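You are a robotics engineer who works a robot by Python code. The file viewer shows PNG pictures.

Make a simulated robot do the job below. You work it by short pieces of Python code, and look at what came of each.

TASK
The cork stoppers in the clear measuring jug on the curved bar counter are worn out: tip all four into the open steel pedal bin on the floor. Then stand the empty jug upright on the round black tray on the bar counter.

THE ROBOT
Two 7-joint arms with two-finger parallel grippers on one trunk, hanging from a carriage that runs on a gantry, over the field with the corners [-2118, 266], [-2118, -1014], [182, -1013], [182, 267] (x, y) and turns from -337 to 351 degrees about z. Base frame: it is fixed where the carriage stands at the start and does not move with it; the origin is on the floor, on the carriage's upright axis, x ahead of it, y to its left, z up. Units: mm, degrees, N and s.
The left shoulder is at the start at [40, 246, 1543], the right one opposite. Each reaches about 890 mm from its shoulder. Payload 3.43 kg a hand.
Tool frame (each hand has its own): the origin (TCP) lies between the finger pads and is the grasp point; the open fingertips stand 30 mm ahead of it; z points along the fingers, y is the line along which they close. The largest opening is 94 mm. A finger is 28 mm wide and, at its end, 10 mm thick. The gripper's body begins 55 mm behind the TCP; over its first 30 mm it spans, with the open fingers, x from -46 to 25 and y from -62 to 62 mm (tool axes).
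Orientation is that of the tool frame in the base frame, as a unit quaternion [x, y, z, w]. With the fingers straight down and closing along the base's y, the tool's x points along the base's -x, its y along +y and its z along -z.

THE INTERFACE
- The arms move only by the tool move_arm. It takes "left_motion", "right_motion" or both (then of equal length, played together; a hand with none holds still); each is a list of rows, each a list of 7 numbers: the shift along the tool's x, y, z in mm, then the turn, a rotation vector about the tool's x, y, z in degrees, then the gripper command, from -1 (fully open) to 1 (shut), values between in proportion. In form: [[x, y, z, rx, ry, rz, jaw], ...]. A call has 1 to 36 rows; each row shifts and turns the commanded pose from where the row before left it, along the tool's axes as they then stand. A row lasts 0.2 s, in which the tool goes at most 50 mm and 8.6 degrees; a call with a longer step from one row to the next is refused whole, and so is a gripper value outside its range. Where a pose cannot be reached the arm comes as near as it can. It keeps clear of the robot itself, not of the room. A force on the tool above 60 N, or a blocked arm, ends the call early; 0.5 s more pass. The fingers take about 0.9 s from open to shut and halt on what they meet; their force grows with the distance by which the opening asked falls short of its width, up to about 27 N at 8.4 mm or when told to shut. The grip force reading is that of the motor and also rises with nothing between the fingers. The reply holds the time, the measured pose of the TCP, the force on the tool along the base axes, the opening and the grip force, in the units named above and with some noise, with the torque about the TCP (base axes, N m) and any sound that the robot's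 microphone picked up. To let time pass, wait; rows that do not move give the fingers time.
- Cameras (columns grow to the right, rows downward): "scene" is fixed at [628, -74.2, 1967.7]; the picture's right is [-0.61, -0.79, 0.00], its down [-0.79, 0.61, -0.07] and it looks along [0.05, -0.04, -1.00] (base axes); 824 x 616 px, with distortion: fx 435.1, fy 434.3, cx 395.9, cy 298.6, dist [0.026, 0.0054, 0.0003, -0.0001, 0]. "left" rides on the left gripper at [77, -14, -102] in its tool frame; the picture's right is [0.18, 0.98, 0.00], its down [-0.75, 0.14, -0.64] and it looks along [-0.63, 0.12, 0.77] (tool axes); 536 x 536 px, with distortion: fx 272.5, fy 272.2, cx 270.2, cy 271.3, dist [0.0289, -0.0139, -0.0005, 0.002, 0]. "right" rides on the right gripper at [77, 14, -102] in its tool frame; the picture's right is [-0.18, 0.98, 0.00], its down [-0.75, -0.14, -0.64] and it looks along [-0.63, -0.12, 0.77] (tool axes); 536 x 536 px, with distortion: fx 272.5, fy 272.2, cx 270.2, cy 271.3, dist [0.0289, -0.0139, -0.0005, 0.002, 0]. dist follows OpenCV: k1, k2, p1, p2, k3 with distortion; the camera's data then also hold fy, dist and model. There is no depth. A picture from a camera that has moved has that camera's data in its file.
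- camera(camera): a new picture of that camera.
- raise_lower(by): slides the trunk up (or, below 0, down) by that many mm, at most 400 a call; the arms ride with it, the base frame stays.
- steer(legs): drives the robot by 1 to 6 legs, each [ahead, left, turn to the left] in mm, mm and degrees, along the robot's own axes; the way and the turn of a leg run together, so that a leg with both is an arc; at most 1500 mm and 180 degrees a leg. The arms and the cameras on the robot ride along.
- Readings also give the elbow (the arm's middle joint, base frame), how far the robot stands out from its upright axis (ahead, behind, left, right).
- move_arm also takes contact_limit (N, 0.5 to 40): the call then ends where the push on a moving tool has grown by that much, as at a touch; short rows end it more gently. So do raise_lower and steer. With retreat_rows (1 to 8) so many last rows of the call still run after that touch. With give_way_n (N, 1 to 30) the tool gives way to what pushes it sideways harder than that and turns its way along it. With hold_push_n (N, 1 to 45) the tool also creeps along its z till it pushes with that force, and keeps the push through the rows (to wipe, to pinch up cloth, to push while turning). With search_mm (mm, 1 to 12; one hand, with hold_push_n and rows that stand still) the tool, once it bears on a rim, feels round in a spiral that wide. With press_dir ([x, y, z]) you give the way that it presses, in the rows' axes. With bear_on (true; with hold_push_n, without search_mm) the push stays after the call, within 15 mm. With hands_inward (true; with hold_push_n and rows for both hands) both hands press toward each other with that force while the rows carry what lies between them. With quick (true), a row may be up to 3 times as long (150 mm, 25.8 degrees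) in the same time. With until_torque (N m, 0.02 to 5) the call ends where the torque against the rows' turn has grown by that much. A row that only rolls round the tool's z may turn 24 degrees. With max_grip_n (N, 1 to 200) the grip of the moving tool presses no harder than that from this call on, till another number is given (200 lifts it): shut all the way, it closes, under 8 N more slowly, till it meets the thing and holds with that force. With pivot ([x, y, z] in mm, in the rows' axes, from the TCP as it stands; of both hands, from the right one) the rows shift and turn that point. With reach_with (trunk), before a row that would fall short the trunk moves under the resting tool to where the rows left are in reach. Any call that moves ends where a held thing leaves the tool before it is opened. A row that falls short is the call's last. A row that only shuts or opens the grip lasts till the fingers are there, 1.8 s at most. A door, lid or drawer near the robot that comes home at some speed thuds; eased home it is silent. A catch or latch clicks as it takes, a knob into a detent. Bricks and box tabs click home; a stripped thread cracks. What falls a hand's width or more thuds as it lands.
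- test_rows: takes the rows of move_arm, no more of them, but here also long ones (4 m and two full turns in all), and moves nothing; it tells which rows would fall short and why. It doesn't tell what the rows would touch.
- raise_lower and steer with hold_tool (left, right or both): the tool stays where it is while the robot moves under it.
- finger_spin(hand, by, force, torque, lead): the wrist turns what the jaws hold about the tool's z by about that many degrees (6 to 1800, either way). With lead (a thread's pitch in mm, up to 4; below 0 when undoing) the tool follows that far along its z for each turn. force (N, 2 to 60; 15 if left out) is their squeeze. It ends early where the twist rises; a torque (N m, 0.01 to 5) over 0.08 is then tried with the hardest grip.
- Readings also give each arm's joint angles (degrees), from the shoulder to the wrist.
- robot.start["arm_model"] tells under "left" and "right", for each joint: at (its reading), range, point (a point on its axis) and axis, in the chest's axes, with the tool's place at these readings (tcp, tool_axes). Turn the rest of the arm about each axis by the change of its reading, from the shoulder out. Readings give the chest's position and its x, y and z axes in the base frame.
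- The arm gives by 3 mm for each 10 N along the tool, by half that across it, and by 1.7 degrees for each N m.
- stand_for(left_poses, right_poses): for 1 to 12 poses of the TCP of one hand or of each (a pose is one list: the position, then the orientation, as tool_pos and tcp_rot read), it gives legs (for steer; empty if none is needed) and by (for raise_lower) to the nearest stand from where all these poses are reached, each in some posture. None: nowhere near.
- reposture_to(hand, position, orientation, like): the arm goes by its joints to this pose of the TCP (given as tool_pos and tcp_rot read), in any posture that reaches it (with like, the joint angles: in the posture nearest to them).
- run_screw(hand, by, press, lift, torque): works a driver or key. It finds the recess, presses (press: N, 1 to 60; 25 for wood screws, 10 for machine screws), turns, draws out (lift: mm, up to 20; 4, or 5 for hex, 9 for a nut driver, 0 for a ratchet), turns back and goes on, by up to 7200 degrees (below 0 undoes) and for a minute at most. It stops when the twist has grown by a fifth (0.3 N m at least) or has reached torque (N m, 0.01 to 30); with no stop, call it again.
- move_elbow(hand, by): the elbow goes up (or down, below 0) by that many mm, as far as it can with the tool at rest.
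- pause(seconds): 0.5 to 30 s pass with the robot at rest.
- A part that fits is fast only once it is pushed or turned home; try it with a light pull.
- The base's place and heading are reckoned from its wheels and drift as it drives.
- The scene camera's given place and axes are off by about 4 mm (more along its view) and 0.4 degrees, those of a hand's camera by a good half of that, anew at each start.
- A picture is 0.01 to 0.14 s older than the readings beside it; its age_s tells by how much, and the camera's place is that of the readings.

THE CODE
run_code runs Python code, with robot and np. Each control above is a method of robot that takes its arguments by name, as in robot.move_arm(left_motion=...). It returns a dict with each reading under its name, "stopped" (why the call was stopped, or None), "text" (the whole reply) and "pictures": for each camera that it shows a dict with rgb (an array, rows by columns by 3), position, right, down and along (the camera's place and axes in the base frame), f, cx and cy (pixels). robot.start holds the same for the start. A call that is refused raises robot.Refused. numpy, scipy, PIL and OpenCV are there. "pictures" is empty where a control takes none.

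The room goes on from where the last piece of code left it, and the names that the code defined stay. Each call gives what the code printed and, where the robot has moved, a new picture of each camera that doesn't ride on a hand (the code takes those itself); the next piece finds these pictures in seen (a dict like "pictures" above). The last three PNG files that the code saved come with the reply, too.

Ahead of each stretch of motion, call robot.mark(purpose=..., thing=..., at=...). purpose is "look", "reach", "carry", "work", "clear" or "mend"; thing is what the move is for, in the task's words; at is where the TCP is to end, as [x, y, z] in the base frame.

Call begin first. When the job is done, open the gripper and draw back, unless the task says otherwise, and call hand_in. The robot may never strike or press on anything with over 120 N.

Request:
begin()

```text
The code runs in /workdir/runs/start0.
clock: 0.0
left_tool_pos: [603.6, 99.8, 1144.6]
left_tcp_rot: [0.001, 1.0, 0.001, 0.0]
left_force: [-0.4, 0.1, 0.2]
left_torque: [0.0, 0.06, 0.01]
left_grip_width: 93.8
left_gripper_force: 0.0
left_joint angles: [35.0, -7.9, -14.9, 67.0, 10.2, -102.9, 6.8]
left_elbow: [258.6, 192.3, 1286.9]
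right_tool_pos: [473.3, -416.0, 1275.1]
right_tcp_rot: [-0.001, 1.0, 0.0, 0.0]
right_force: [-0.5, 0.5, -0.2]
right_torque: [0.01, 0.0, 0.01]
right_grip_width: 94.1
right_gripper_force: 0.0
right_joint angles: [-46.1, 131.9, 22.3, 102.3, -53.4, 20.6, 134.0]
right_elbow: [227.8, -490.5, 1684.7]
trunk travel left (down, up): [-696.0, 85.0]
robot x, y, heading: [-2.1, -2.7, -0.1]
stands out: [649.0, 94.0, 311.0, 574.0]
chest position: [0.4, -0.6, 1542.7]
chest axes: [[1.0, 0.0, 0.0], [0.0, 1.0, 0.0], [0.0, 0.0, 1.0]]
at 0 s; pictures: scene
```

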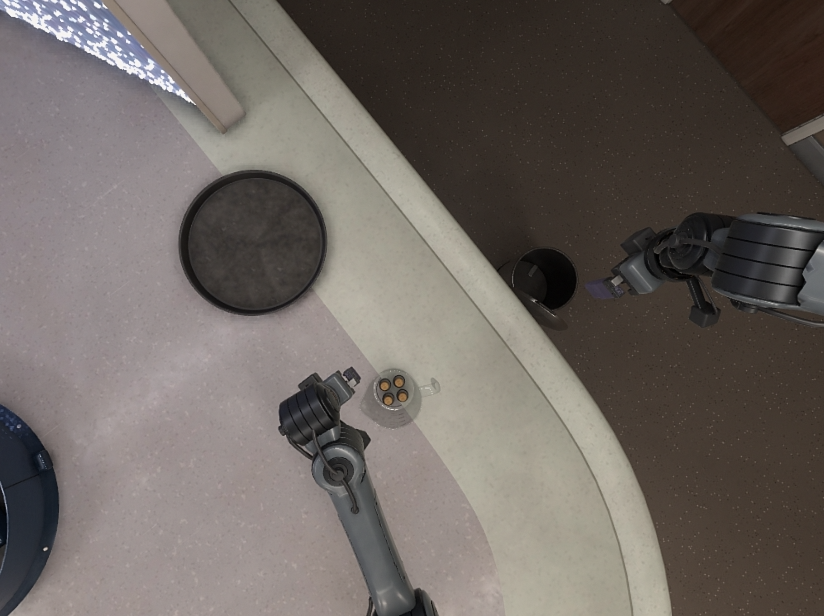

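```python
import json
from PIL import Image
def show(d,depth=0):
    for k,v in d.items():
        if k=='pictures':
            for c,p in v.items(): print(c,{a:(b if a!='rgb' else b.shape) for a,b in p.items()})
        else: print(k,v)
show(robot.start)
pics={}
for c in ['scene','left','right']:
    r=robot.camera(camera=c)
    pics[c]=r['pictures'][c]
    print(c,{a:(b if a!='rgb' else b.shape) for a,b in pics[c].items()})
Image.fromarray(pics['left']['rgb']).resize((1072,1072),Image.LANCZOS).save('l.png')
Image.fromarray(pics['right']['rgb']).resize((1072,1072),Image.LANCZOS).save('r.png')
Image.fromarray(pics['scene']['rgb']).resize((1648,1232),Image.LANCZOS).save('s.png')
```

```text
stopped None
text clock: 0.0
left_tool_pos: [603.6, 99.8, 1144.6]
left_tcp_rot: [0.001, 1.0, 0.001, 0.0]
left_force: [-0.4, 0.1, 0.2]
left_torque: [0.0, 0.06, 0.01]
left_grip_width: 93.8
left_gripper_force: 0.0
left_joint angles: [35.0, -7.9, -14.9, 67.0, 10.2, -102.9, 6.8]
left_elbow: [258.6, 192.3, 1286.9]
right_tool_pos: [473.3, -416.0, 1275.1]
right_tcp_rot: [-0.001, 1.0, 0.0, 0.0]
right_force: [-0.5, 0.5, -0.2]
right_torque: [0.01, 0.0, 0.01]
right_grip_width: 94.1
right_gripper_force: 0.0
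right_joint angles: [-46.1, 131.9, 22.3, 102.3, -53.4, 20.6, 134.0]
right_elbow: [227.8, -490.5, 1684.7]
trunk travel left (down, up): [-696.0, 85.0]
robot x, y, heading: [-2.1, -2.7, -0.1]
stands out: [649.0, 94.0, 311.0, 574.0]
chest position: [0.4, -0.6, 1542.7]
chest axes: [[1.0, 0.0, 0.0], [0.0, 1.0, 0.0], [0.0, 0.0, 1.0]]
clock 0.0
left_tool_pos [603.6, 99.8, 1144.6]
left_tcp_rot [0.001, 1.0, 0.001, 0.0]
left_force [-0.4, 0.1, 0.2]
left_torque [0.0, 0.06, 0.01]
left_grip_width 93.8
left_gripper_force 0.0
left_joint angles [35.0, -7.9, -14.9, 67.0, 10.2, -102.9, 6.8]
left_elbow [258.6, 192.3, 1286.9]
right_tool_pos [473.3, -416.0, 1275.1]
right_tcp_rot [-0.001, 1.0, 0.0, 0.0]
right_force [-0.5, 0.5, -0.2]
right_torque [0.01, 0.0, 0.01]
right_grip_width 94.1
right_gripper_force 0.0
right_joint angles [-46.1, 131.9, 22.3, 102.3, -53.4, 20.6, 134.0]
right_elbow [227.8, -490.5, 1684.7]
trunk travel left (down, up) [-696.0, 85.0]
robot x, y, heading [-2.1, -2.7, -0.1]
stands out [649.0, 94.0, 311.0, 574.0]
chest position [0.4, -0.6, 1542.7]
chest axes [[1.0, 0.0, 0.0], [0.0, 1.0, 0.0], [0.0, 0.0, 1.0]]
scene {'position': array([ 628. ,  -74.2, 1967.7]), 'right': array([-0.6134, -0.7898,  0.    ]), 'down': array([-0.7881,  0.6121, -0.0656]), 'along': array([ 0.0518, -0.0403, -0.9978]), 'f': 435.1, 'cx': 395.9, 'cy': 298.6, 'fy': 434.3, 'dist': array([ 0.026 ,  0.0054,  0.0003, -0.0001,  0.    ]), 'model': 'radial', 'age_s': 0.013, 'rgb': (616, 824, 3)}
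right {'position': array([ 396.1, -400.8, 1375.3]), 'right': array([1.841e-01, 9.830e-01, 4.000e-04]), 'down': array([ 0.7538, -0.1415,  0.6418]), 'along': array([ 0.6309, -0.1179, -0.7668]), 'f': 272.5, 'cx': 270.2, 'cy': 271.3, 'fy': 272.2, 'dist': array([ 0.0289, -0.0139, -0.0005,  0.002 ,  0.    ]), 'model': 'radial', 'age_s': 0.041, 'rgb': (536, 536, 3)}
left {'position': array([ 525.2,   83.3, 1247.3]), 'right': array([-1.828e-01,  9.831e-01, -8.000e-04]), 'down': array([0.7549, 0.1409, 0.6405]), 'along': array([ 0.6298,  0.1165, -0.7679]), 'f': 272.5, 'cx': 270.2, 'cy': 271.3, 'fy': 272.2, 'dist': array([ 0.0289, -0.0139, -0.0005,  0.002 ,  0.    ]), 'model': 'radial', 'age_s': 0.026, 'rgb': (536, 536, 3)}
arm_model {'left': {'at': [35.0, -7.88, -14.94, 66.96, 10.19, -102.86, 6.76], 'range': [[-66.0, 170.0], [-23.0, 147.0], [-147.0, 147.0], [2.0, 144.0], [-84.0, 84.0], [-115.0, 115.0], [-172.0, 172.0]], 'point': [[40.0, 173.2, 0.0], [40.0, 246.2, 0.0], [97.7, 232.2, -82.5], [256.6, 191.7, -256.7], [527.3, 109.2, -225.2], [603.0, 100.3, -207.8], [603.0, 100.3, -262.8]], 'axis': [[0.0, -1.0, 0.0], [0.8192, 0.0, 0.5735], [-0.5681, 0.1371, 0.8115], [-0.2872, -0.9571, -0.0393], [-0.221, 0.0262, 0.9749], [-0.1177, -0.993, 0.0], [0.0, 0.0, 1.0]], 'slides': [False, False, False, False, False, False, False], 'tcp': [603.0, 100.2, -397.8], 'tool_axes': [[-1.0, 0.0, 0.0], [0.0, 1.0, 0.0], [0.0, 0.0, -1.0]]}, 'right': {'at': [-46.07, 131.87, 22.35, 102.34, -53.42, 20.62, 134.03], 'range': [[-66.0, 170.0], [-23.0, 147.0], [-147.0, 147.0], [2.0, 144.0], [-84.0, 84.0], [-115.0, 115.0], [-172.0, 172.0]], 'point': [[40.0, -173.2, 0.0], [40.0, -246.2, 0.0], [88.9, -321.9, 47.1], [229.3, -490.5, 142.2], [454.4, -396.4, -4.6], [473.5, -416.1, -77.8], [473.5, -416.1, -132.8]], 'axis':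 [[0.0, -1.0, 0.0], [-0.6938, 0.0, 0.7202], [0.4807, -0.7446, 0.4631], [0.2322, 0.6174, 0.7516], [0.6503, -0.6732, 0.3521], [0.7192, 0.6948, 0.0001], [0.0, 0.0001, -1.0]], 'slides': [False, False, False, False, False, False, False], 'tcp': [473.5, -416.1, -267.8], 'tool_axes': [[-1.0, 0.0003, 0.0], [0.0003, 1.0, 0.0001], [0.0, 0.0001, -1.0]]}}
scene {'position': array([ 628. ,  -74.2, 1967.7]), 'right': array([-0.6134, -0.7898,  0.    ]), 'down': array([-0.7881,  0.6121, -0.0656]), 'along': array([ 0.0518, -0.0403, -0.9978]), 'f': 435.1, 'cx': 395.9, 'cy': 298.6, 'fy': 434.3, 'dist': array([ 0.026 ,  0.0054,  0.0003, -0.0001,  0.    ]), 'model': 'radial', 'age_s': 0.013, 'rgb': (616, 824, 3)}
left {'position': array([ 525.2,   83.3, 1247.3]), 'right': array([-1.828e-01,  9.831e-01, -8.000e-04]), 'down': array([0.7549, 0.1409, 0.6405]), 'along': array([ 0.6298,  0.1165, -0.7679]), 'f': 272.5, 'cx': 270.2, 'cy': 271.3, 'fy': 272.2, 'dist': array([ 0.0289, -0.0139, -0.0005,  0.002 ,  0.    ]), 'model': 'radial', 'age_s': 0.026, 'rgb': (536, 536, 3)}
right {'position': array([ 396.1, -400.8, 1375.3]), 'right': array([1.841e-01, 9.830e-01, 4.000e-04]), 'down': array([ 0.7538, -0.1415,  0.6418]), 'along': array([ 0.6309, -0.1179, -0.7668]), 'f': 272.5, 'cx': 270.2, 'cy': 271.3, 'fy': 272.2, 'dist': array([ 0.0289, -0.0139, -0.0005,  0.002 ,  0.    ]), 'model': 'radial', 'age_s': 0.041, 'rgb': (536, 536, 3)}
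at 0 s; pictures: l.png, r.png, s.png
```

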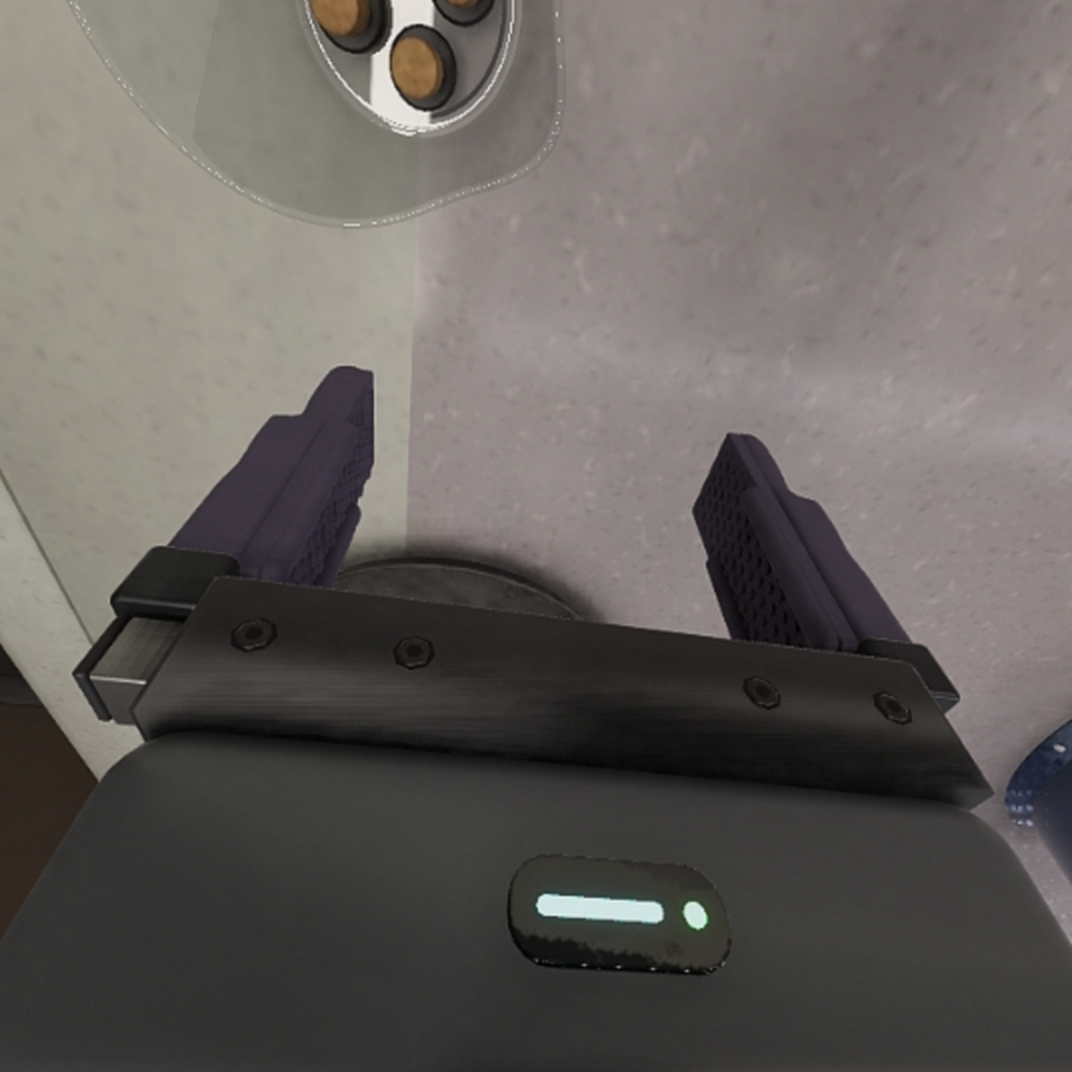

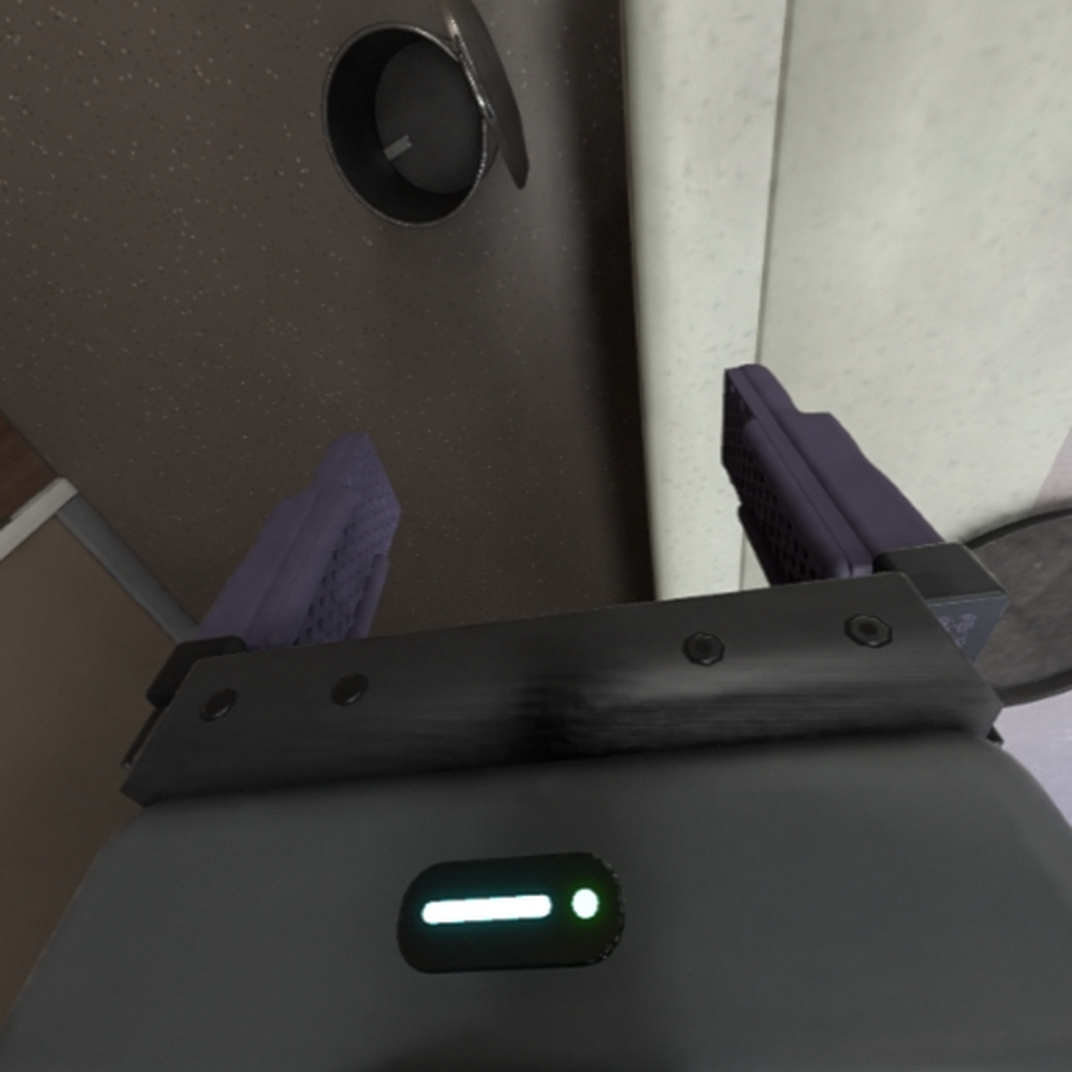

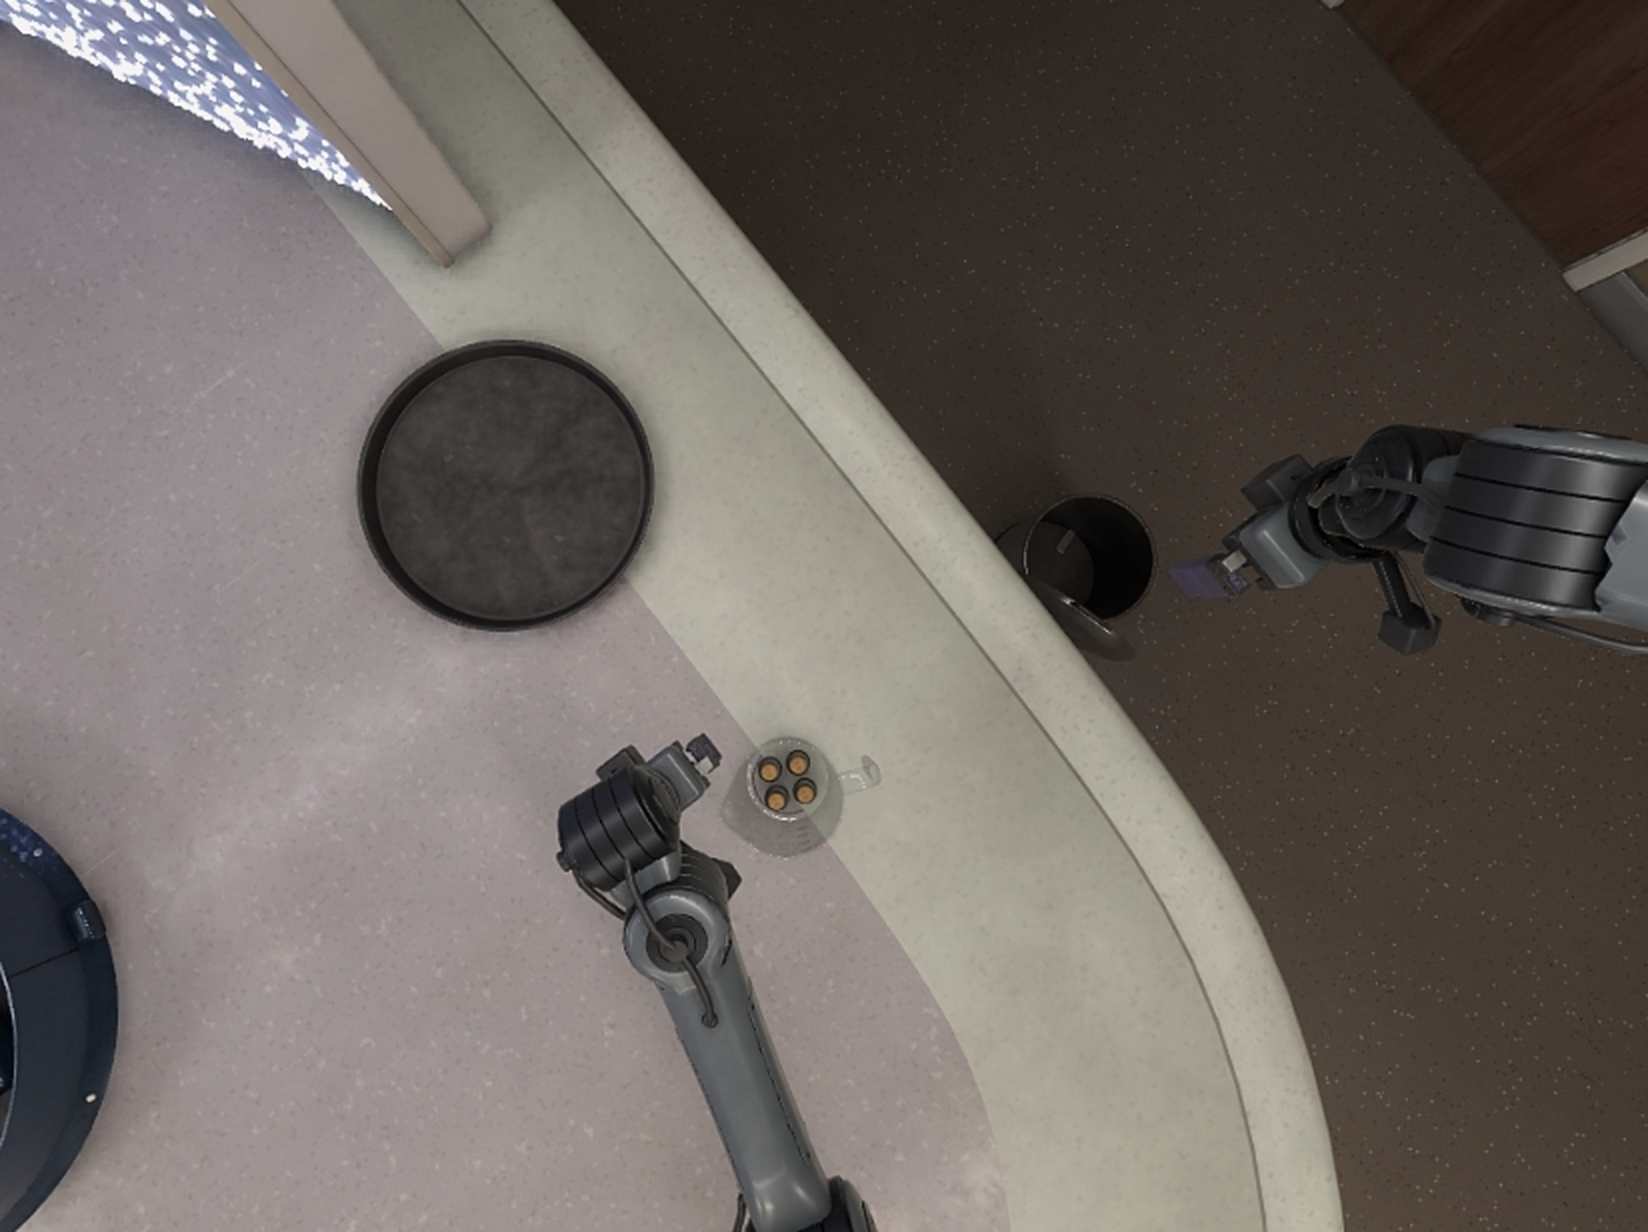

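```python
import cv2
from scipy.spatial.transform import Rotation as Rot
def KM(p): return np.array([[p['f'],0,p['cx']],[0,p['fy'],p['cy']],[0,0,1.]])
def RM(p): return np.array([p['right'],p['down'],p['along']],float)
def ray(p,u,v):
    x=cv2.undistortPoints(np.array([[[u,v]]],float),KM(p),np.array(p['dist'],float))[0,0]
    d=RM(p).T@np.array([x[0],x[1],1.]); return d/np.linalg.norm(d)
def onz(p,u,v,z):
    d=ray(p,u,v); o=np.array(p['position'],float); return o+d*(z-o[2])/d[2]
def proj(p,X):
    X=np.atleast_2d(np.array(X,float)); c=(X-np.array(p['position']))@RM(p).T
    uv,_=cv2.projectPoints(c,np.zeros(3),np.zeros(3),KM(p),np.array(p['dist'],float)); return uv[:,0]
def tri(*obs):
    A=np.zeros((3,3));b=np.zeros(3)
    for p,u,v in obs:
        d=ray(p,u,v);M=np.eye(3)-np.outer(d,d);A+=M;b+=M@np.array(p['position'])
    X=np.linalg.solve(A,b)
    return X,[np.round(proj(p,X)[0]-[u,v],1) for p,u,v in obs]
def crop(p,x0,y0,x1,y1,s,name,gain=1.0,gamma=1.0,pts=None):
    im=p['rgb'][y0:y1,x0:x1].astype(float)/255
    im=np.clip(im*gain,0,1)**gamma
    im=cv2.resize((im*255).astype(np.uint8),None,fx=s,fy=s,interpolation=cv2.INTER_CUBIC)
    im=np.ascontiguousarray(im)
    step=10 if (x1-x0)<200 else 20 if (x1-x0)<350 else 50
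    for x in range((x0//step+1)*step,x1,step):
        X=int((x-x0+.5)*s);cv2.line(im,(X,0),(X,8),(255,255,0),1);cv2.putText(im,str(x),(X-12,20),0,.35,(255,255,0),1)
    for y in range((y0//step+1)*step,y1,step):
        Y=int((y-y0+.5)*s);cv2.line(im,(0,Y),(8,Y),(255,255,0),1);cv2.putText(im,str(y),(10,Y+4),0,.35,(255,255,0),1)
    if pts is not None:
        for u,v in pts:
            cv2.circle(im,(int((u-x0+.5)*s),int((v-y0+.5)*s)),1,(255,0,0),-1)
    Image.fromarray(im).save(name)
S0,L0,R0=pics['scene'],pics['left'],pics['right']
crop(S0,345,350,455,440,10,'a.png')
crop(L0,20,0,300,130,4,'b.png')
crop(S0,485,230,605,340,9,'c.png',gain=2,gamma=.8)
```

```text
at 0 s; pictures: a.png, b.png, c.png
```

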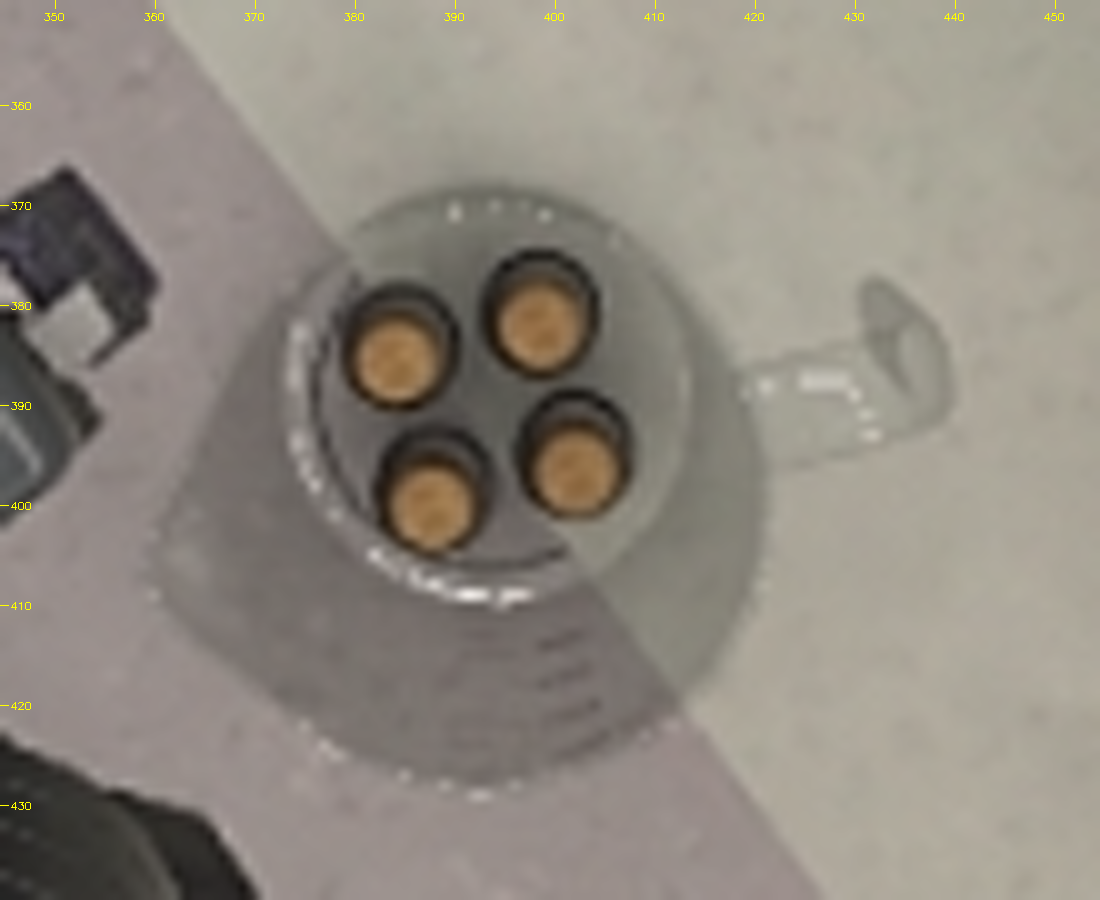

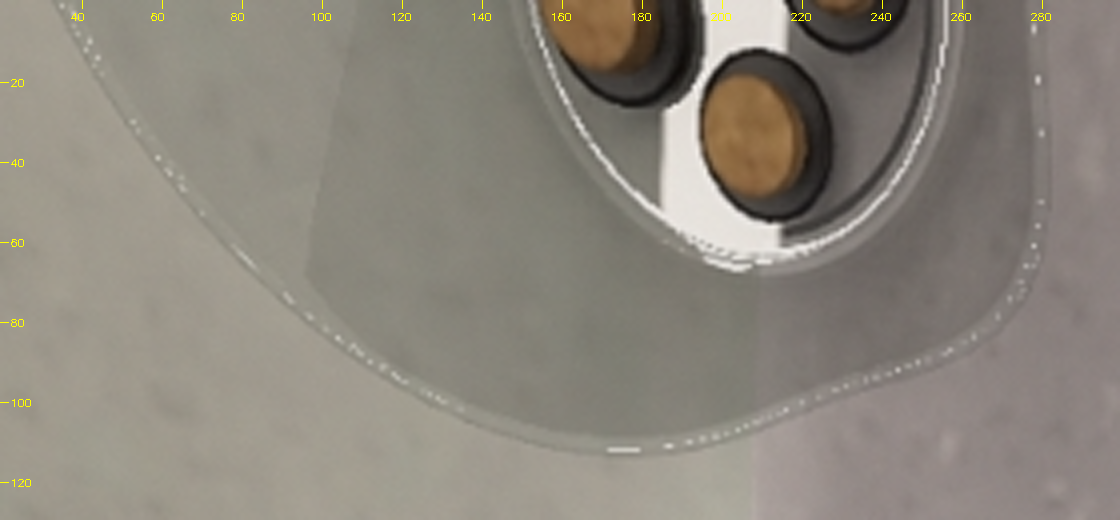

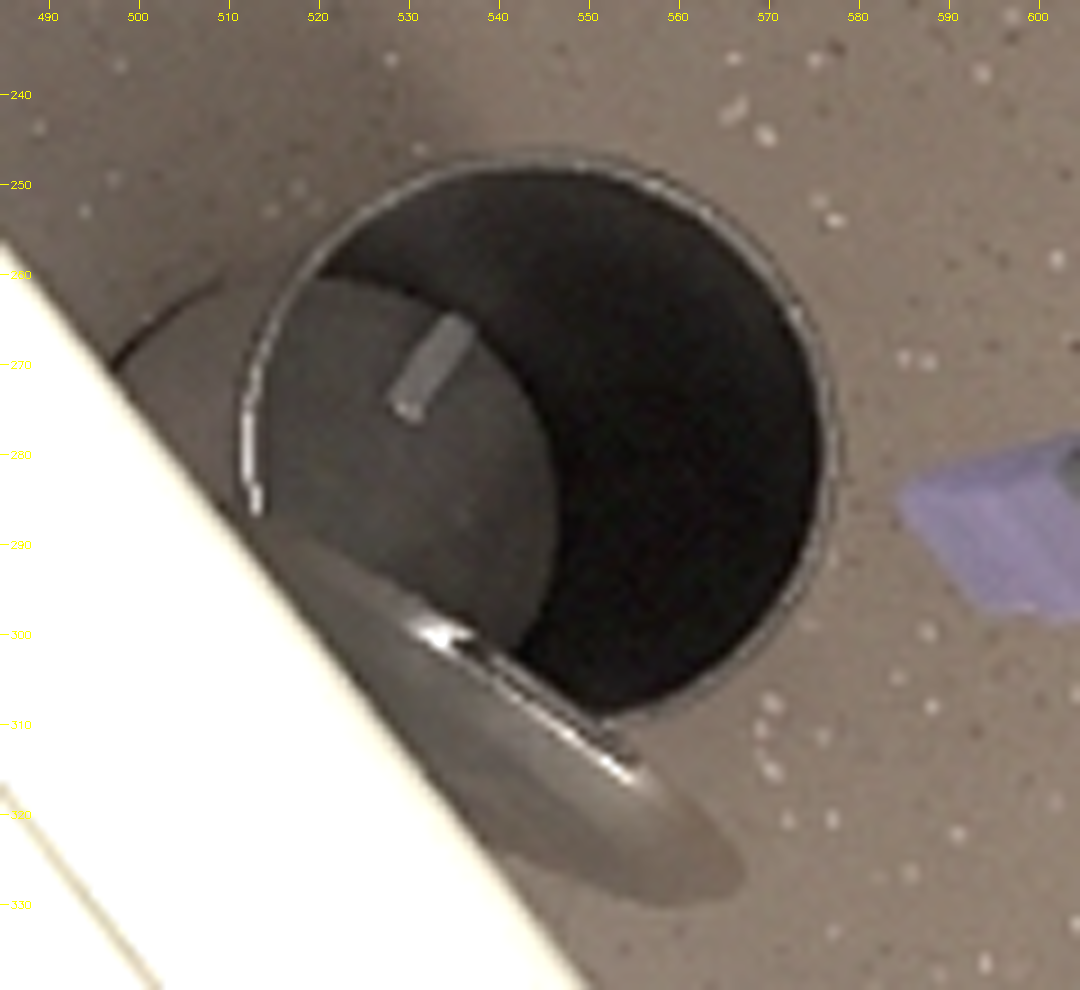

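```python
crop(R0,150,0,290,130,8,'a.png',gain=2,gamma=.8)
crop(S0,165,155,345,330,6,'b.png',gain=1.5,gamma=.8)
crop(R0,300,0,536,400,3,'c.png')
# corks
print(tri((S0,384.2,385.5),(L0,207.5,33.5)))
print(tri((S0,387.8,400.3),(L0,207.5,33.5)))
print(tri((S0,398.6,382),(L0,169.5,2)))
print('spout',tri((S0,359.5,407),(L0,274,78)))
```

```text
(array([533.54344973,  30.12114592, 934.29243718]), [array([1.3, 0.8]), array([1.3, 5.2])])
(array([ 521.66235689,   39.54064887, 1015.87909113]), [array([-3.3, -1.8]), array([ -5.3, -16.9])])
(array([519.56849423,  -1.12300461, 936.23159319]), [array([1.1, 0.9]), array([1.1, 5.4])])
spout (array([ 542.240919  ,   88.77415889, 1038.07161002]), [array([0.2, 0. ]), array([0.4, 0.6])])
at 0 s; pictures: a.png, b.png, c.png
```

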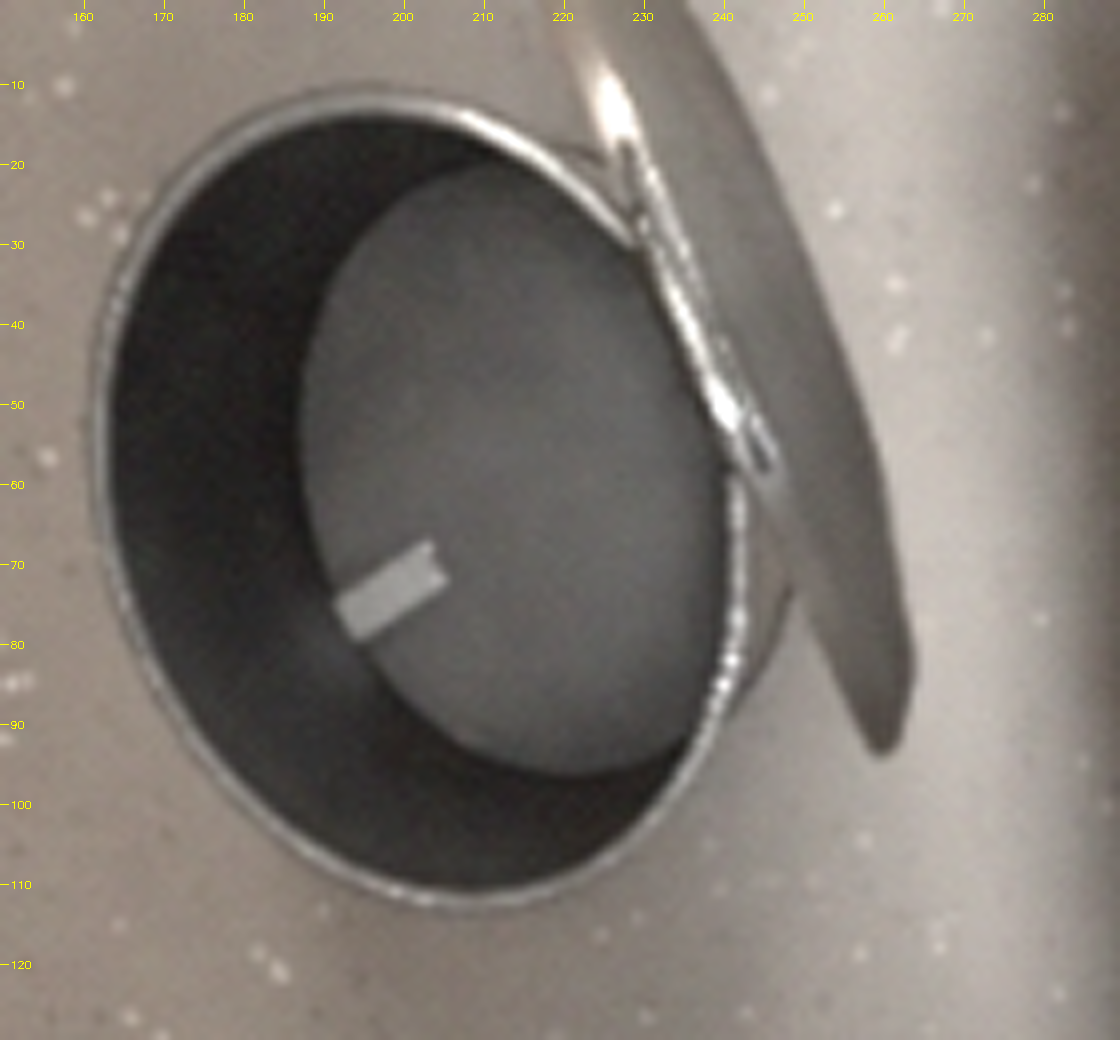

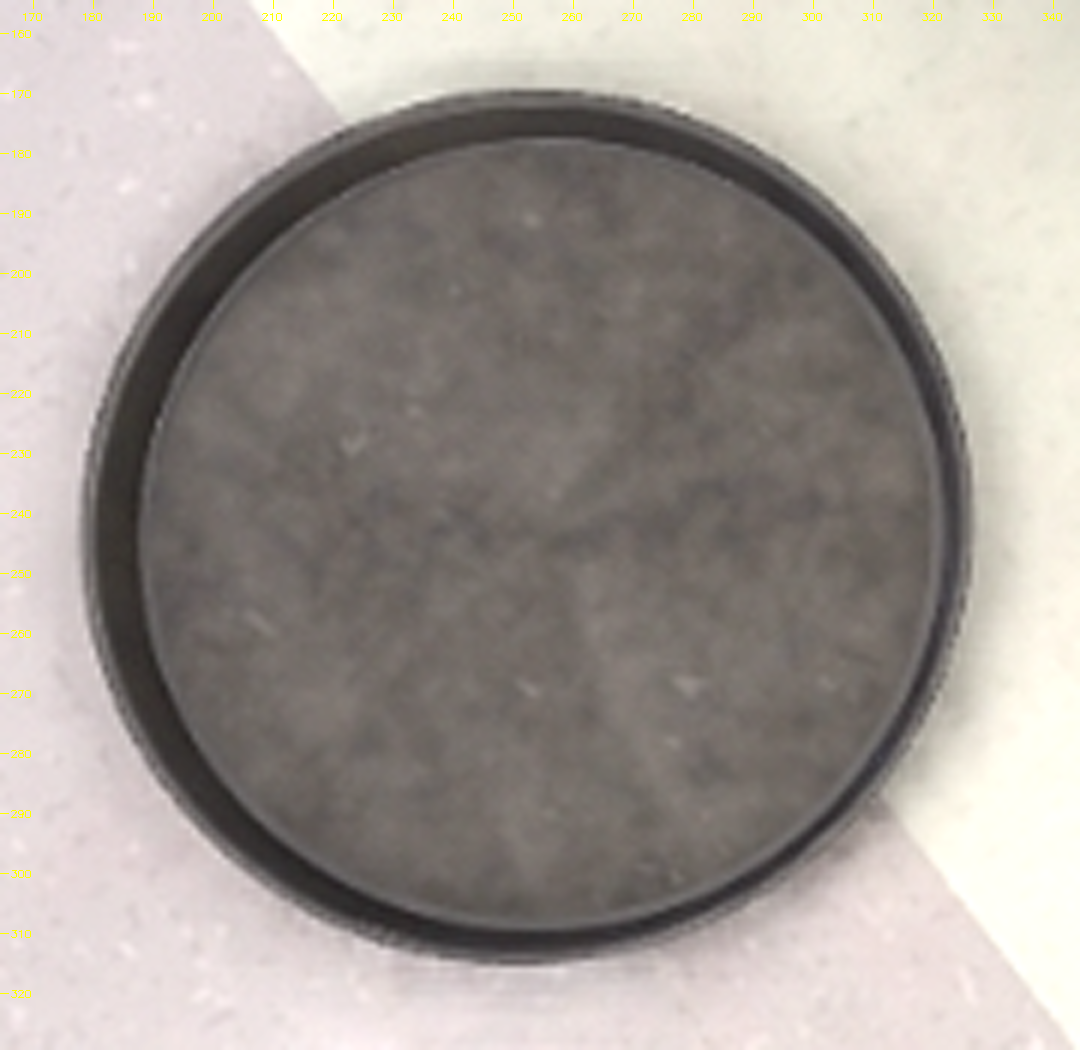

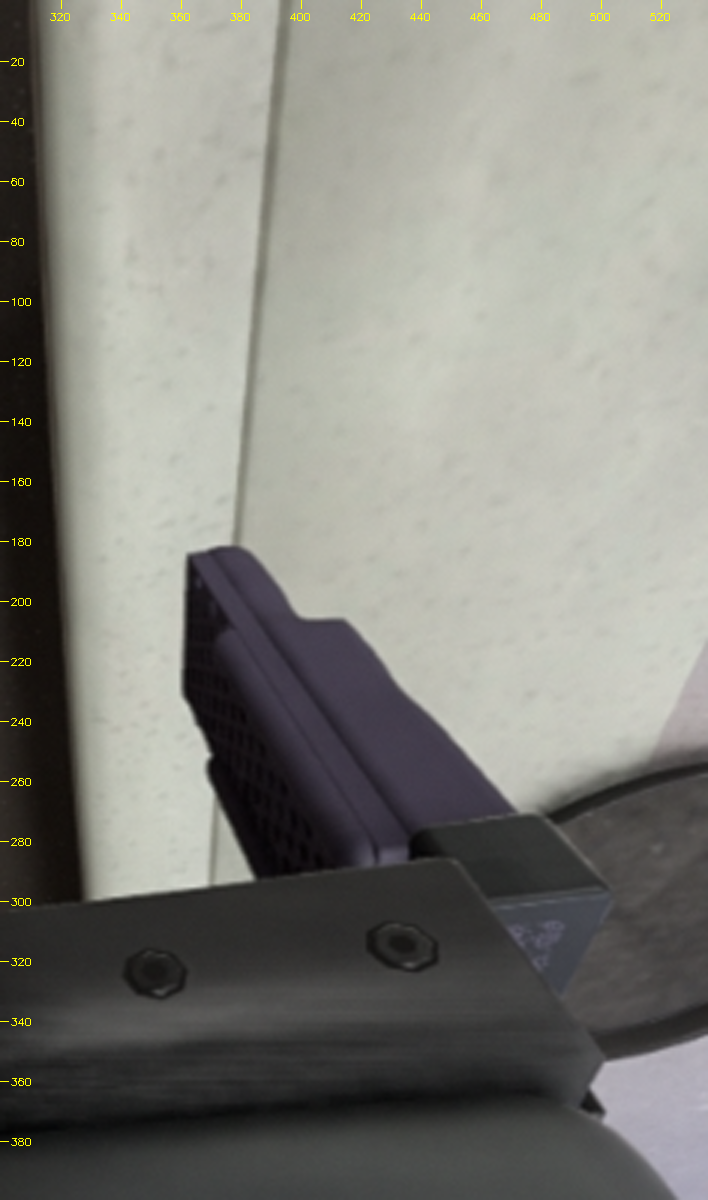

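```python
from scipy.optimize import least_squares
def cp(x0,y0,s,pts): return [(x0+X/s-.5,y0+Y/s-.5) for X,Y in pts]
def fitc(obs,x0,zfix=None):
    def res(q):
        z=q[3] if zfix is None else zfix
        o=[]
        for p,pts in obs:
            for u,v in pts:
                X=onz(p,u,v,z); o.append((np.hypot(*(X[:2]-q[:2]))-q[2])/np.linalg.norm(X-p['position'])*p['f'])
        return o
    r=least_squares(res,x0); return np.round(r.x,1),np.round(r.fun,1)
binS=cp(485,230,9,[(248,440),(258,360),(310,265),(400,190),(540,158),(660,185),(750,255),(800,320),(830,440),(812,555),(750,650),(660,705)])
binR=cp(150,0,8,[(102,430),(120,295),(190,170),(280,115),(370,102),(480,122),(600,212),(738,560),(730,670),(680,785),(580,875),(470,902),(330,865),(200,750),(125,590)])
print('bin rim',fitc([(S0,binS),(R0,binR)],[400,-500,110,300]))
binbS=cp(485,230,9,[(322,277),(400,288),(480,330),(540,410),(560,510),(548,590),(520,650)])
binbR=cp(150,0,8,[(485,165),(380,200),(320,290),(298,430),(315,550),(400,685),(480,752),(580,775),(660,755)])
print('bin bottom',fitc([(S0,binbS),(R0,binbR)],[400,-500,110,0]))
print('bin feature',tri((S0,*cp(485,230,9,[(405,412)])[0]),(R0,*cp(150,0,8,[(438,560)])[0])))
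trS=cp(165,155,6,[(80,530),(120,350),(240,195),(400,105),(535,88),(700,120),(860,235),(950,390),(974,520),(940,690),(850,830),(700,930),(530,965),(350,925),(200,825),(110,680)])
trR=cp(300,0,3,[(555,808),(620,780),(700,762),(615,1060),(700,1043)])
trL=cp(0,0,2,[(345,570),(400,559),(450,558),(500,567),(550,590),(582,616)])
print('tray',fitc([(S0,trS),(R0,trR),(L0,trL)],[900,100,170,950]))
print('tray',fitc([(S0,trS),(R0,trR)],[900,100,170,950]))
print('tray',fitc([(S0,trS),(L0,trL)],[900,100,170,950]))
jS=cp(345,350,10,[(480,797),(600,770),(700,700),(755,590),(768,490),(745,380),(400,778),(320,735)])
jL=cp(20,0,4,[(60,10),(130,125),(200,220),(300,315),(400,385),(500,432),(620,456)])
print('jug rim',fitc([(S0,jS),(L0,jL)],[520,20,55,1040]))
jbS=cp(345,350,10,[(282,400),(295,490),(370,570),(480,607),(600,575),(692,420),(660,270),(500,185),(360,225),(300,290)])
jbL=cp(20,0,4,[(515,10),(545,110),(620,210),(700,265),(770,276),(860,235),(930,145),(964,30)])
print('jug base',fitc([(S0,jbS),(L0,jbL)],[520,20,45,900]))
```

```text
bin rim (array([ 421.9, -624.3,  123.7,  315.3]), array([-1.3, -0.4,  0.4,  1.4,  2.1,  2.4,  1.8,  1.8,  0.8, -0.1, -1. ,
       -2.4, -1.6, -0.7,  0.3,  0.5,  0.7,  1.2,  1.1,  0.6,  0.6, -0.1,
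       -1. , -1.5, -1.8, -1.8, -2.1]))
bin bottom (array([ 421.1, -630. ,  119.2,   -6.3]), array([ 1.8,  2. ,  2.1,  1.3,  0.1, -0.6, -0.8,  0.8,  0.8, -0.2, -1.5,
       -1.7, -2.5, -1.7, -0.8,  0.2]))
bin feature (array([ 439.80996744, -678.62400222,   37.70048722]), [array([-0.3,  2. ]), array([-1.2,  2.3])])
tray (array([1002.6,   71.9,  180.7,  923.7]), array([-0.3, -0.1, -0.2,  0.2, -0.4, -0.7, -1.5, -1.7, -1.2, -1.1, -0.7,
       -1. , -1.2, -2. , -1.3, -1.1,  1.6,  2.2,  1.1,  2.3,  6. , -0.6,
        0.7,  2.2,  2.5,  0.1, -2.4]))
tray (array([1002.7,   71.7,  180.1,  925.2]), array([-0.3, -0.2, -0.3,  0.1, -0.4, -0.6, -1.4, -1.4, -0.8, -0.7, -0.3,
       -0.6, -0.8, -1.7, -1.2, -1. ,  2.5,  3.1,  1.9,  1.7,  5.3]))
tray (array([1006.5,   72.2,  179.5,  916.4]), array([ 0.5,  0.5,  0.3,  0.5, -0. , -0.2, -0.9, -0.8, -0.1,  0.2,  0.8,
        0.6,  0.4, -0.5, -0.1, -0. , -0.7,  0. ,  1.3,  1.5, -0.6, -2.6]))
jug rim (array([ 511.4,   21.5,   56.9, 1061.9]), array([ 0.2, -0.3, -0.1, -0.5, -0.2,  0.6, -0.1,  0.1,  0.6,  0. ,  0.2,
       -0.5, -0.7, -0.3,  0.8]))
jug base (array([510.3,  20.1,  49. , 905.9]), array([ 1.9,  2.2,  0.9, -0.1, -0.8, -1.4,  0.1,  1.3,  2.5,  3. ,  0.5,
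        0.8, -0.6, -1. , -1.6, -2.6, -1.3,  1. ]))
at 0 s; pictures: none, as the robot has not moved
```

```python
np.set_printoptions(precision=1,suppress=True,linewidth=160)
edgeS=[(277,0),(350,90),(420,175),(485,257),(545,330),(585,383),(620,440),(645,497),(660,550),(669,612)]
for z in (880,915):
    print(z,[tuple(np.round(onz(S0,u,v,z)[:2]).astype(int).tolist()) for u,v in edgeS])
# line on the counter seen in scene and right/left cameras
lineS=[(228,0),(300,87),(400,205),(470,291),(520,357)]
lineR=cp(300,0,3,[(282,10),(262,270),(238,530),(214,860)])
for z in (880,900,920,940):
    print(z,'S',[np.round(onz(S0,u,v,z)[:2]).tolist() for u,v in lineS],'R',[np.round(onz(R0,u,v,z)[:2]).tolist() for u,v in lineR])
    print('   edge R',[np.round(onz(R0,u,v,z)[:2]).tolist() for u,v in cp(300,0,3,[(36,10),(50,400),(85,880)])])
    print('   colour S',[np.round(onz(S0,u,v,z)[:2]).tolist() for u,v in [(160,98),(220,172),(315,292),(362,350),(428,439)]],'L',[np.round(onz(L0,u,v,z)[:2]).tolist() for u,v in [(208,120),(205,200),(203,270)]],'R',[np.round(onz(R0,u,v,z)[:2]).tolist() for u,v in cp(300,0,3,[(705,645),(650,760)])])
print('monitor',[onz(S0,u,v,z) for u,v,z in [(224,132,905),(246,115,905),(224,132,1000),(224,132,1200),(100,0,1200)]])
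for z in (1000,1020,1040): print('handle',z,[onz(S0,u,v,z) for u,v in cp(345,350,10,[(745,372),(770,470),(870,338),(945,425),(875,275)])])
crop(S0,0,0,300,200,4,'a.png')
```

```text
880 [(1485, -351), (1182, -355), (897, -361), (630, -360), (395, -363), (235, -358), (78, -337), (-59, -297), (-171, -246), (-286, -171)]
915 [(1457, -342), (1164, -346), (888, -351), (630, -351), (403, -354), (247, -349), (96, -328), (-37, -290), (-145, -240), (-256, -168)]
880 S [[1560.0, -251.0], [1267.0, -258.0], [867.0, -273.0], [586.0, -277.0], [381.0, -272.0]] R [[390.0, -239.0], [485.0, -239.0], [618.0, -241.0], [897.0, -242.0]]
   edge R [[370.0, -342.0], [524.0, -347.0], [901.0, -347.0]]
   colour S [[1458.0, 42.0], [1213.0, 36.0], [822.0, 32.0], [635.0, 27.0], [364.0, 31.0]] L [[609.0, 23.0], [712.0, 22.0], [845.0, 23.0]] R [[756.0, 65.0], [852.0, 66.0]]
900 S [[1543.0, -247.0], [1255.0, -255.0], [862.0, -269.0], [586.0, -273.0], [386.0, -268.0]] R [[390.0, -245.0], [481.0, -245.0], [609.0, -247.0], [876.0, -248.0]]
   edge R [[371.0, -345.0], [519.0, -350.0], [880.0, -349.0]]
   colour S [[1443.0, 39.0], [1202.0, 34.0], [818.0, 30.0], [635.0, 25.0], [369.0, 29.0]] L [[604.0, 26.0], [702.0, 26.0], [828.0, 26.0]] R [[741.0, 47.0], [833.0, 47.0]]
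920 S [[1526.0, -244.0], [1243.0, -252.0], [858.0, -265.0], [587.0, -269.0], [390.0, -265.0]] R [[390.0, -252.0], [477.0, -252.0], [600.0, -254.0], [856.0, -254.0]]
   edge R [[372.0, -347.0], [514.0, -352.0], [860.0, -351.0]]
   colour S [[1428.0, 37.0], [1191.0, 32.0], [815.0, 28.0], [635.0, 23.0], [374.0, 27.0]] L [[600.0, 29.0], [692.0, 29.0], [810.0, 30.0]] R [[727.0, 28.0], [815.0, 28.0]]
940 S [[1509.0, -241.0], [1231.0, -248.0], [853.0, -262.0], [588.0, -265.0], [395.0, -261.0]] R [[391.0, -258.0], [474.0, -259.0], [591.0, -260.0], [836.0, -261.0]]
   edge R [[373.0, -349.0], [508.0, -354.0], [839.0, -353.0]]
   colour S [[1413.0, 35.0], [1181.0, 30.0], [811.0, 26.0], [634.0, 21.0], [379.0, 26.0]] L [[595.0, 33.0], [682.0, 32.0], [793.0, 33.0]] R [[712.0, 9.0], [796.0, 9.0]]
monitor [array([1274.8,  -34.6,  905. ]), array([1276.5, -103.9,  905. ]), array([1217. ,  -38.2, 1000. ]), array([1095.3,  -45.6, 1200. ]), array([1421.3,  -15.7, 1200. ])]
handle 1000 [array([ 493.6,  -34.2, 1000. ]), array([ 473.6,  -25.4, 1000. ]), array([ 482.6,  -60.4, 1000. ]), array([ 457.7,  -61.8, 1000. ]), array([ 492.7,  -69.8, 1000. ])]
handle 1020 [array([ 496.4,  -35. , 1020. ]), array([ 476.7,  -26.4, 1020. ]), array([ 485.6,  -60.7, 1020. ]), array([ 461.2,  -62. , 1020. ]), array([ 495.5,  -69.9, 1020. ])]
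handle 1040 [array([ 499.2,  -35.8, 1040. ]), array([ 479.9,  -27.4, 1040. ]), array([ 488.6,  -61. , 1040. ]), array([ 464.7,  -62.3, 1040. ]), array([ 498.3,  -70. , 1040. ])]
at 0 s; pictures: a.png
```

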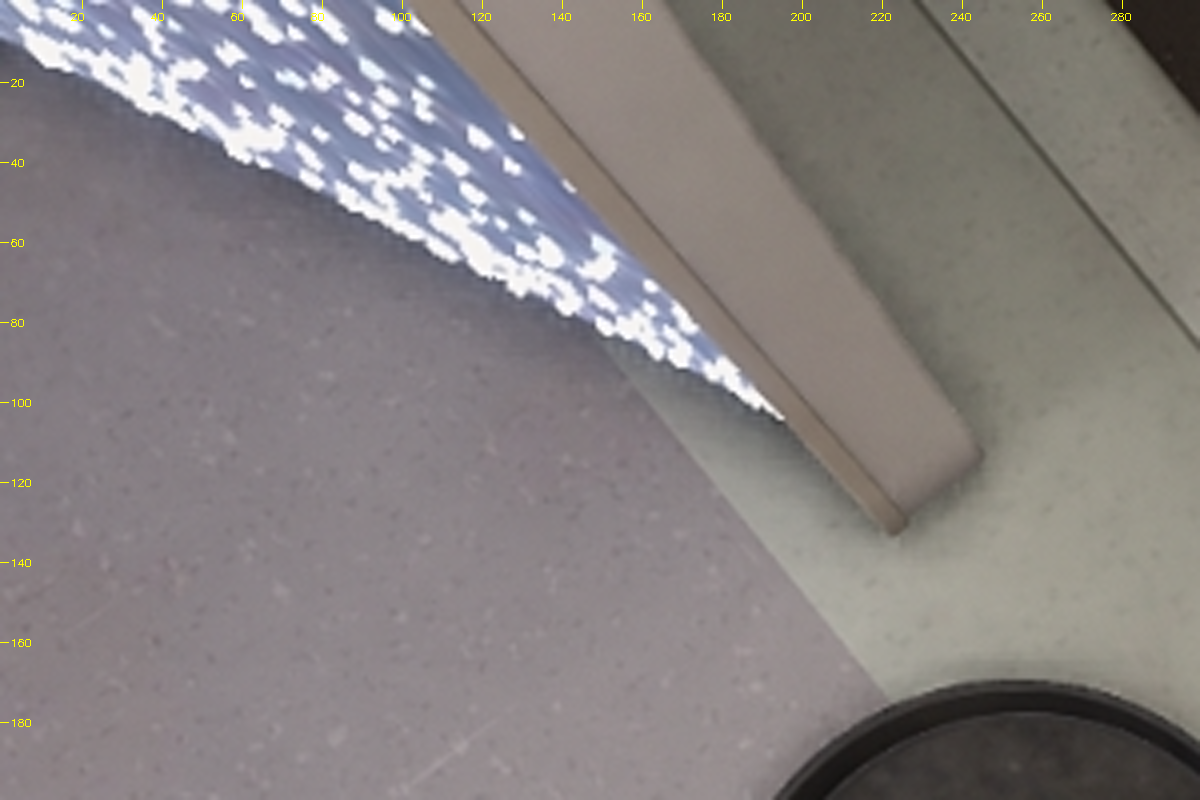

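```python
AM=robot.start['arm_model']
def fk(hand,q):
    m=AM[hand];R=np.eye(3);t=np.zeros(3);P=[];A=[]
    for i in range(7):
        p=np.array(m['point'][i]);a=np.array(m['axis'][i]);a=a/np.linalg.norm(a)
        P.append(R@p+t);A.append(R@a)
        Ri=Rot.from_rotvec(a*np.radians(q[i]-m['at'][i])).as_matrix()
        t=R@(p-Ri@p)+t;R=R@Ri
    return R@np.array(m['tcp'])+t,R@np.array(m['tool_axes']).T,np.array(P),np.array(A)
def Rz(d): return Rot.from_euler('z',d,degrees=True).as_matrix()
def ik(hand,p,R,q0,stand,n=60,center=0.0):
    C=np.array(stand[:3],float);H=Rz(stand[3])
    pl=H.T@(np.array(p)-C);Rl=H.T@R
    rg=np.array(AM[hand]['range']);q=np.array(q0,float)
    for k in range(n):
        t,Rt,P,A=fk(hand,q)
        e=np.r_[(pl-t)/300,Rot.from_matrix(Rl@Rt.T).as_rotvec()]
        if np.linalg.norm(e)<1e-4 and center==0:break
        J=np.vstack([np.cross(A,t-P).T/300,A.T])
        u=(q-rg.mean(1))/(np.diff(rg)[:,0]/2)
        Ji=J.T@np.linalg.inv(J@J.T+1e-3*np.eye(6))
        dq=Ji@e+(np.eye(7)-np.linalg.pinv(J)@J)@(-center*u**5)
        dq=np.degrees(dq);dq*=min(1,15/max(abs(dq).max(),1e-9))
        q=np.clip(q+dq,rg[:,0],rg[:,1])
    t,Rt,P,A=fk(hand,q)
    err=(np.linalg.norm(pl-t),np.degrees(np.linalg.norm(Rot.from_matrix(Rl@Rt.T).as_rotvec())))
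    return q,err,(P@H.T+C)
def toolR(yaw,pitch,roll=0):
    # z along heading yaw, pitched down by pitch; x up
    z=np.array([np.cos(np.radians(pitch)),0,-np.sin(np.radians(pitch))]);x=np.array([np.sin(np.radians(pitch)),0,np.cos(np.radians(pitch))])
    return Rz(yaw)@np.column_stack([x,np.cross(z,x),z])@Rz(roll)
def margin(hand,q):
    rg=np.array(AM[hand]['range']);return np.minimum(q-rg[:,0],rg[:,1]-q).min()
def interp(p0,R0_,p1,R1,n):
    rv=Rot.from_matrix(R1@R0_.T).as_rotvec()
    return [(np.array(p0)+(np.array(p1)-np.array(p0))*k/n,Rot.from_rotvec(rv*k/n).as_matrix()@R0_) for k in range(1,n+1)]
qR0=np.array(AM['right']['at']);qL0=np.array(AM['left']['at'])
st0=(0,0,1543,0)
p0=np.array([473.3,-416,1275.1]);Rs=toolR(0,90)
print(Rs)
for pitch in (10,20,30):
  for c in (0,0.05):
    Rg=toolR(63.5,pitch);g=np.array([470,-64,995.])
    q=qR0
    for p,R in interp(p0,Rs,g-Rg[:,2]*100,Rg,20)+interp(g-Rg[:,2]*100,Rg,g,Rg,3):
        q,err,P=ik('right',p,R,q,st0,n=8,center=c)
    print(pitch,c,q,np.array(err),'elbow',P[3],'j5',P[4],'j6',P[5])
```

```text
[[ 1.  0.  0.]
 [ 0. -1.  0.]
 [ 0.  0. -1.]]
10 0 [-66.  147.   18.  115.4  84.  -19.5 172. ] [499.3  95. ] elbow [ 316.5 -422.6 1633.5] j5 [ 390.5 -302.1 1386.4] j6 [ 418.7 -236.2 1417.7]
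10 0.05 [-66.  147.   19.5 116.   84.  -16.4 172. ] [507.6  95.3] elbow [ 316.7 -421.9 1634. ] j5 [ 390.5 -294.6 1390.2] j6 [ 417.6 -229.1 1423.2]
20 0 [-66.  146.6  26.6 117.4  58.2 -30.  172. ] [446.8  95. ] elbow [ 316.8 -421.  1635.6] j5 [ 395.1 -265.3 1410.5] j6 [ 419.9 -191.6 1418.4]
20 0.05 [-66.  145.9  27.2 118.   58.4 -29.8 172. ] [451.6  94.5] elbow [ 314.9 -424.2 1635. ] j5 [ 393.2 -265.1 1412.2] j6 [ 418.1 -191.6 1421.4]
30 0 [-66.  138.4  45.7 121.6  14.5 -40.6 172. ] [433.3 103.3] elbow [ 293.9 -454.3 1632.1] j5 [ 395.9 -235.8 1480.7] j6 [ 417.6 -164.8 1456.5]
30 0.05 [-66.  138.3  45.8 121.6  14.4 -40.6 172. ] [433.8 103.4] elbow [ 293.7 -454.6 1632.1] j5 [ 396.  -235.8 1481.2] j6 [ 417.8 -164.8 1456.9]
at 0 s; pictures: none, as the robot has not moved
```

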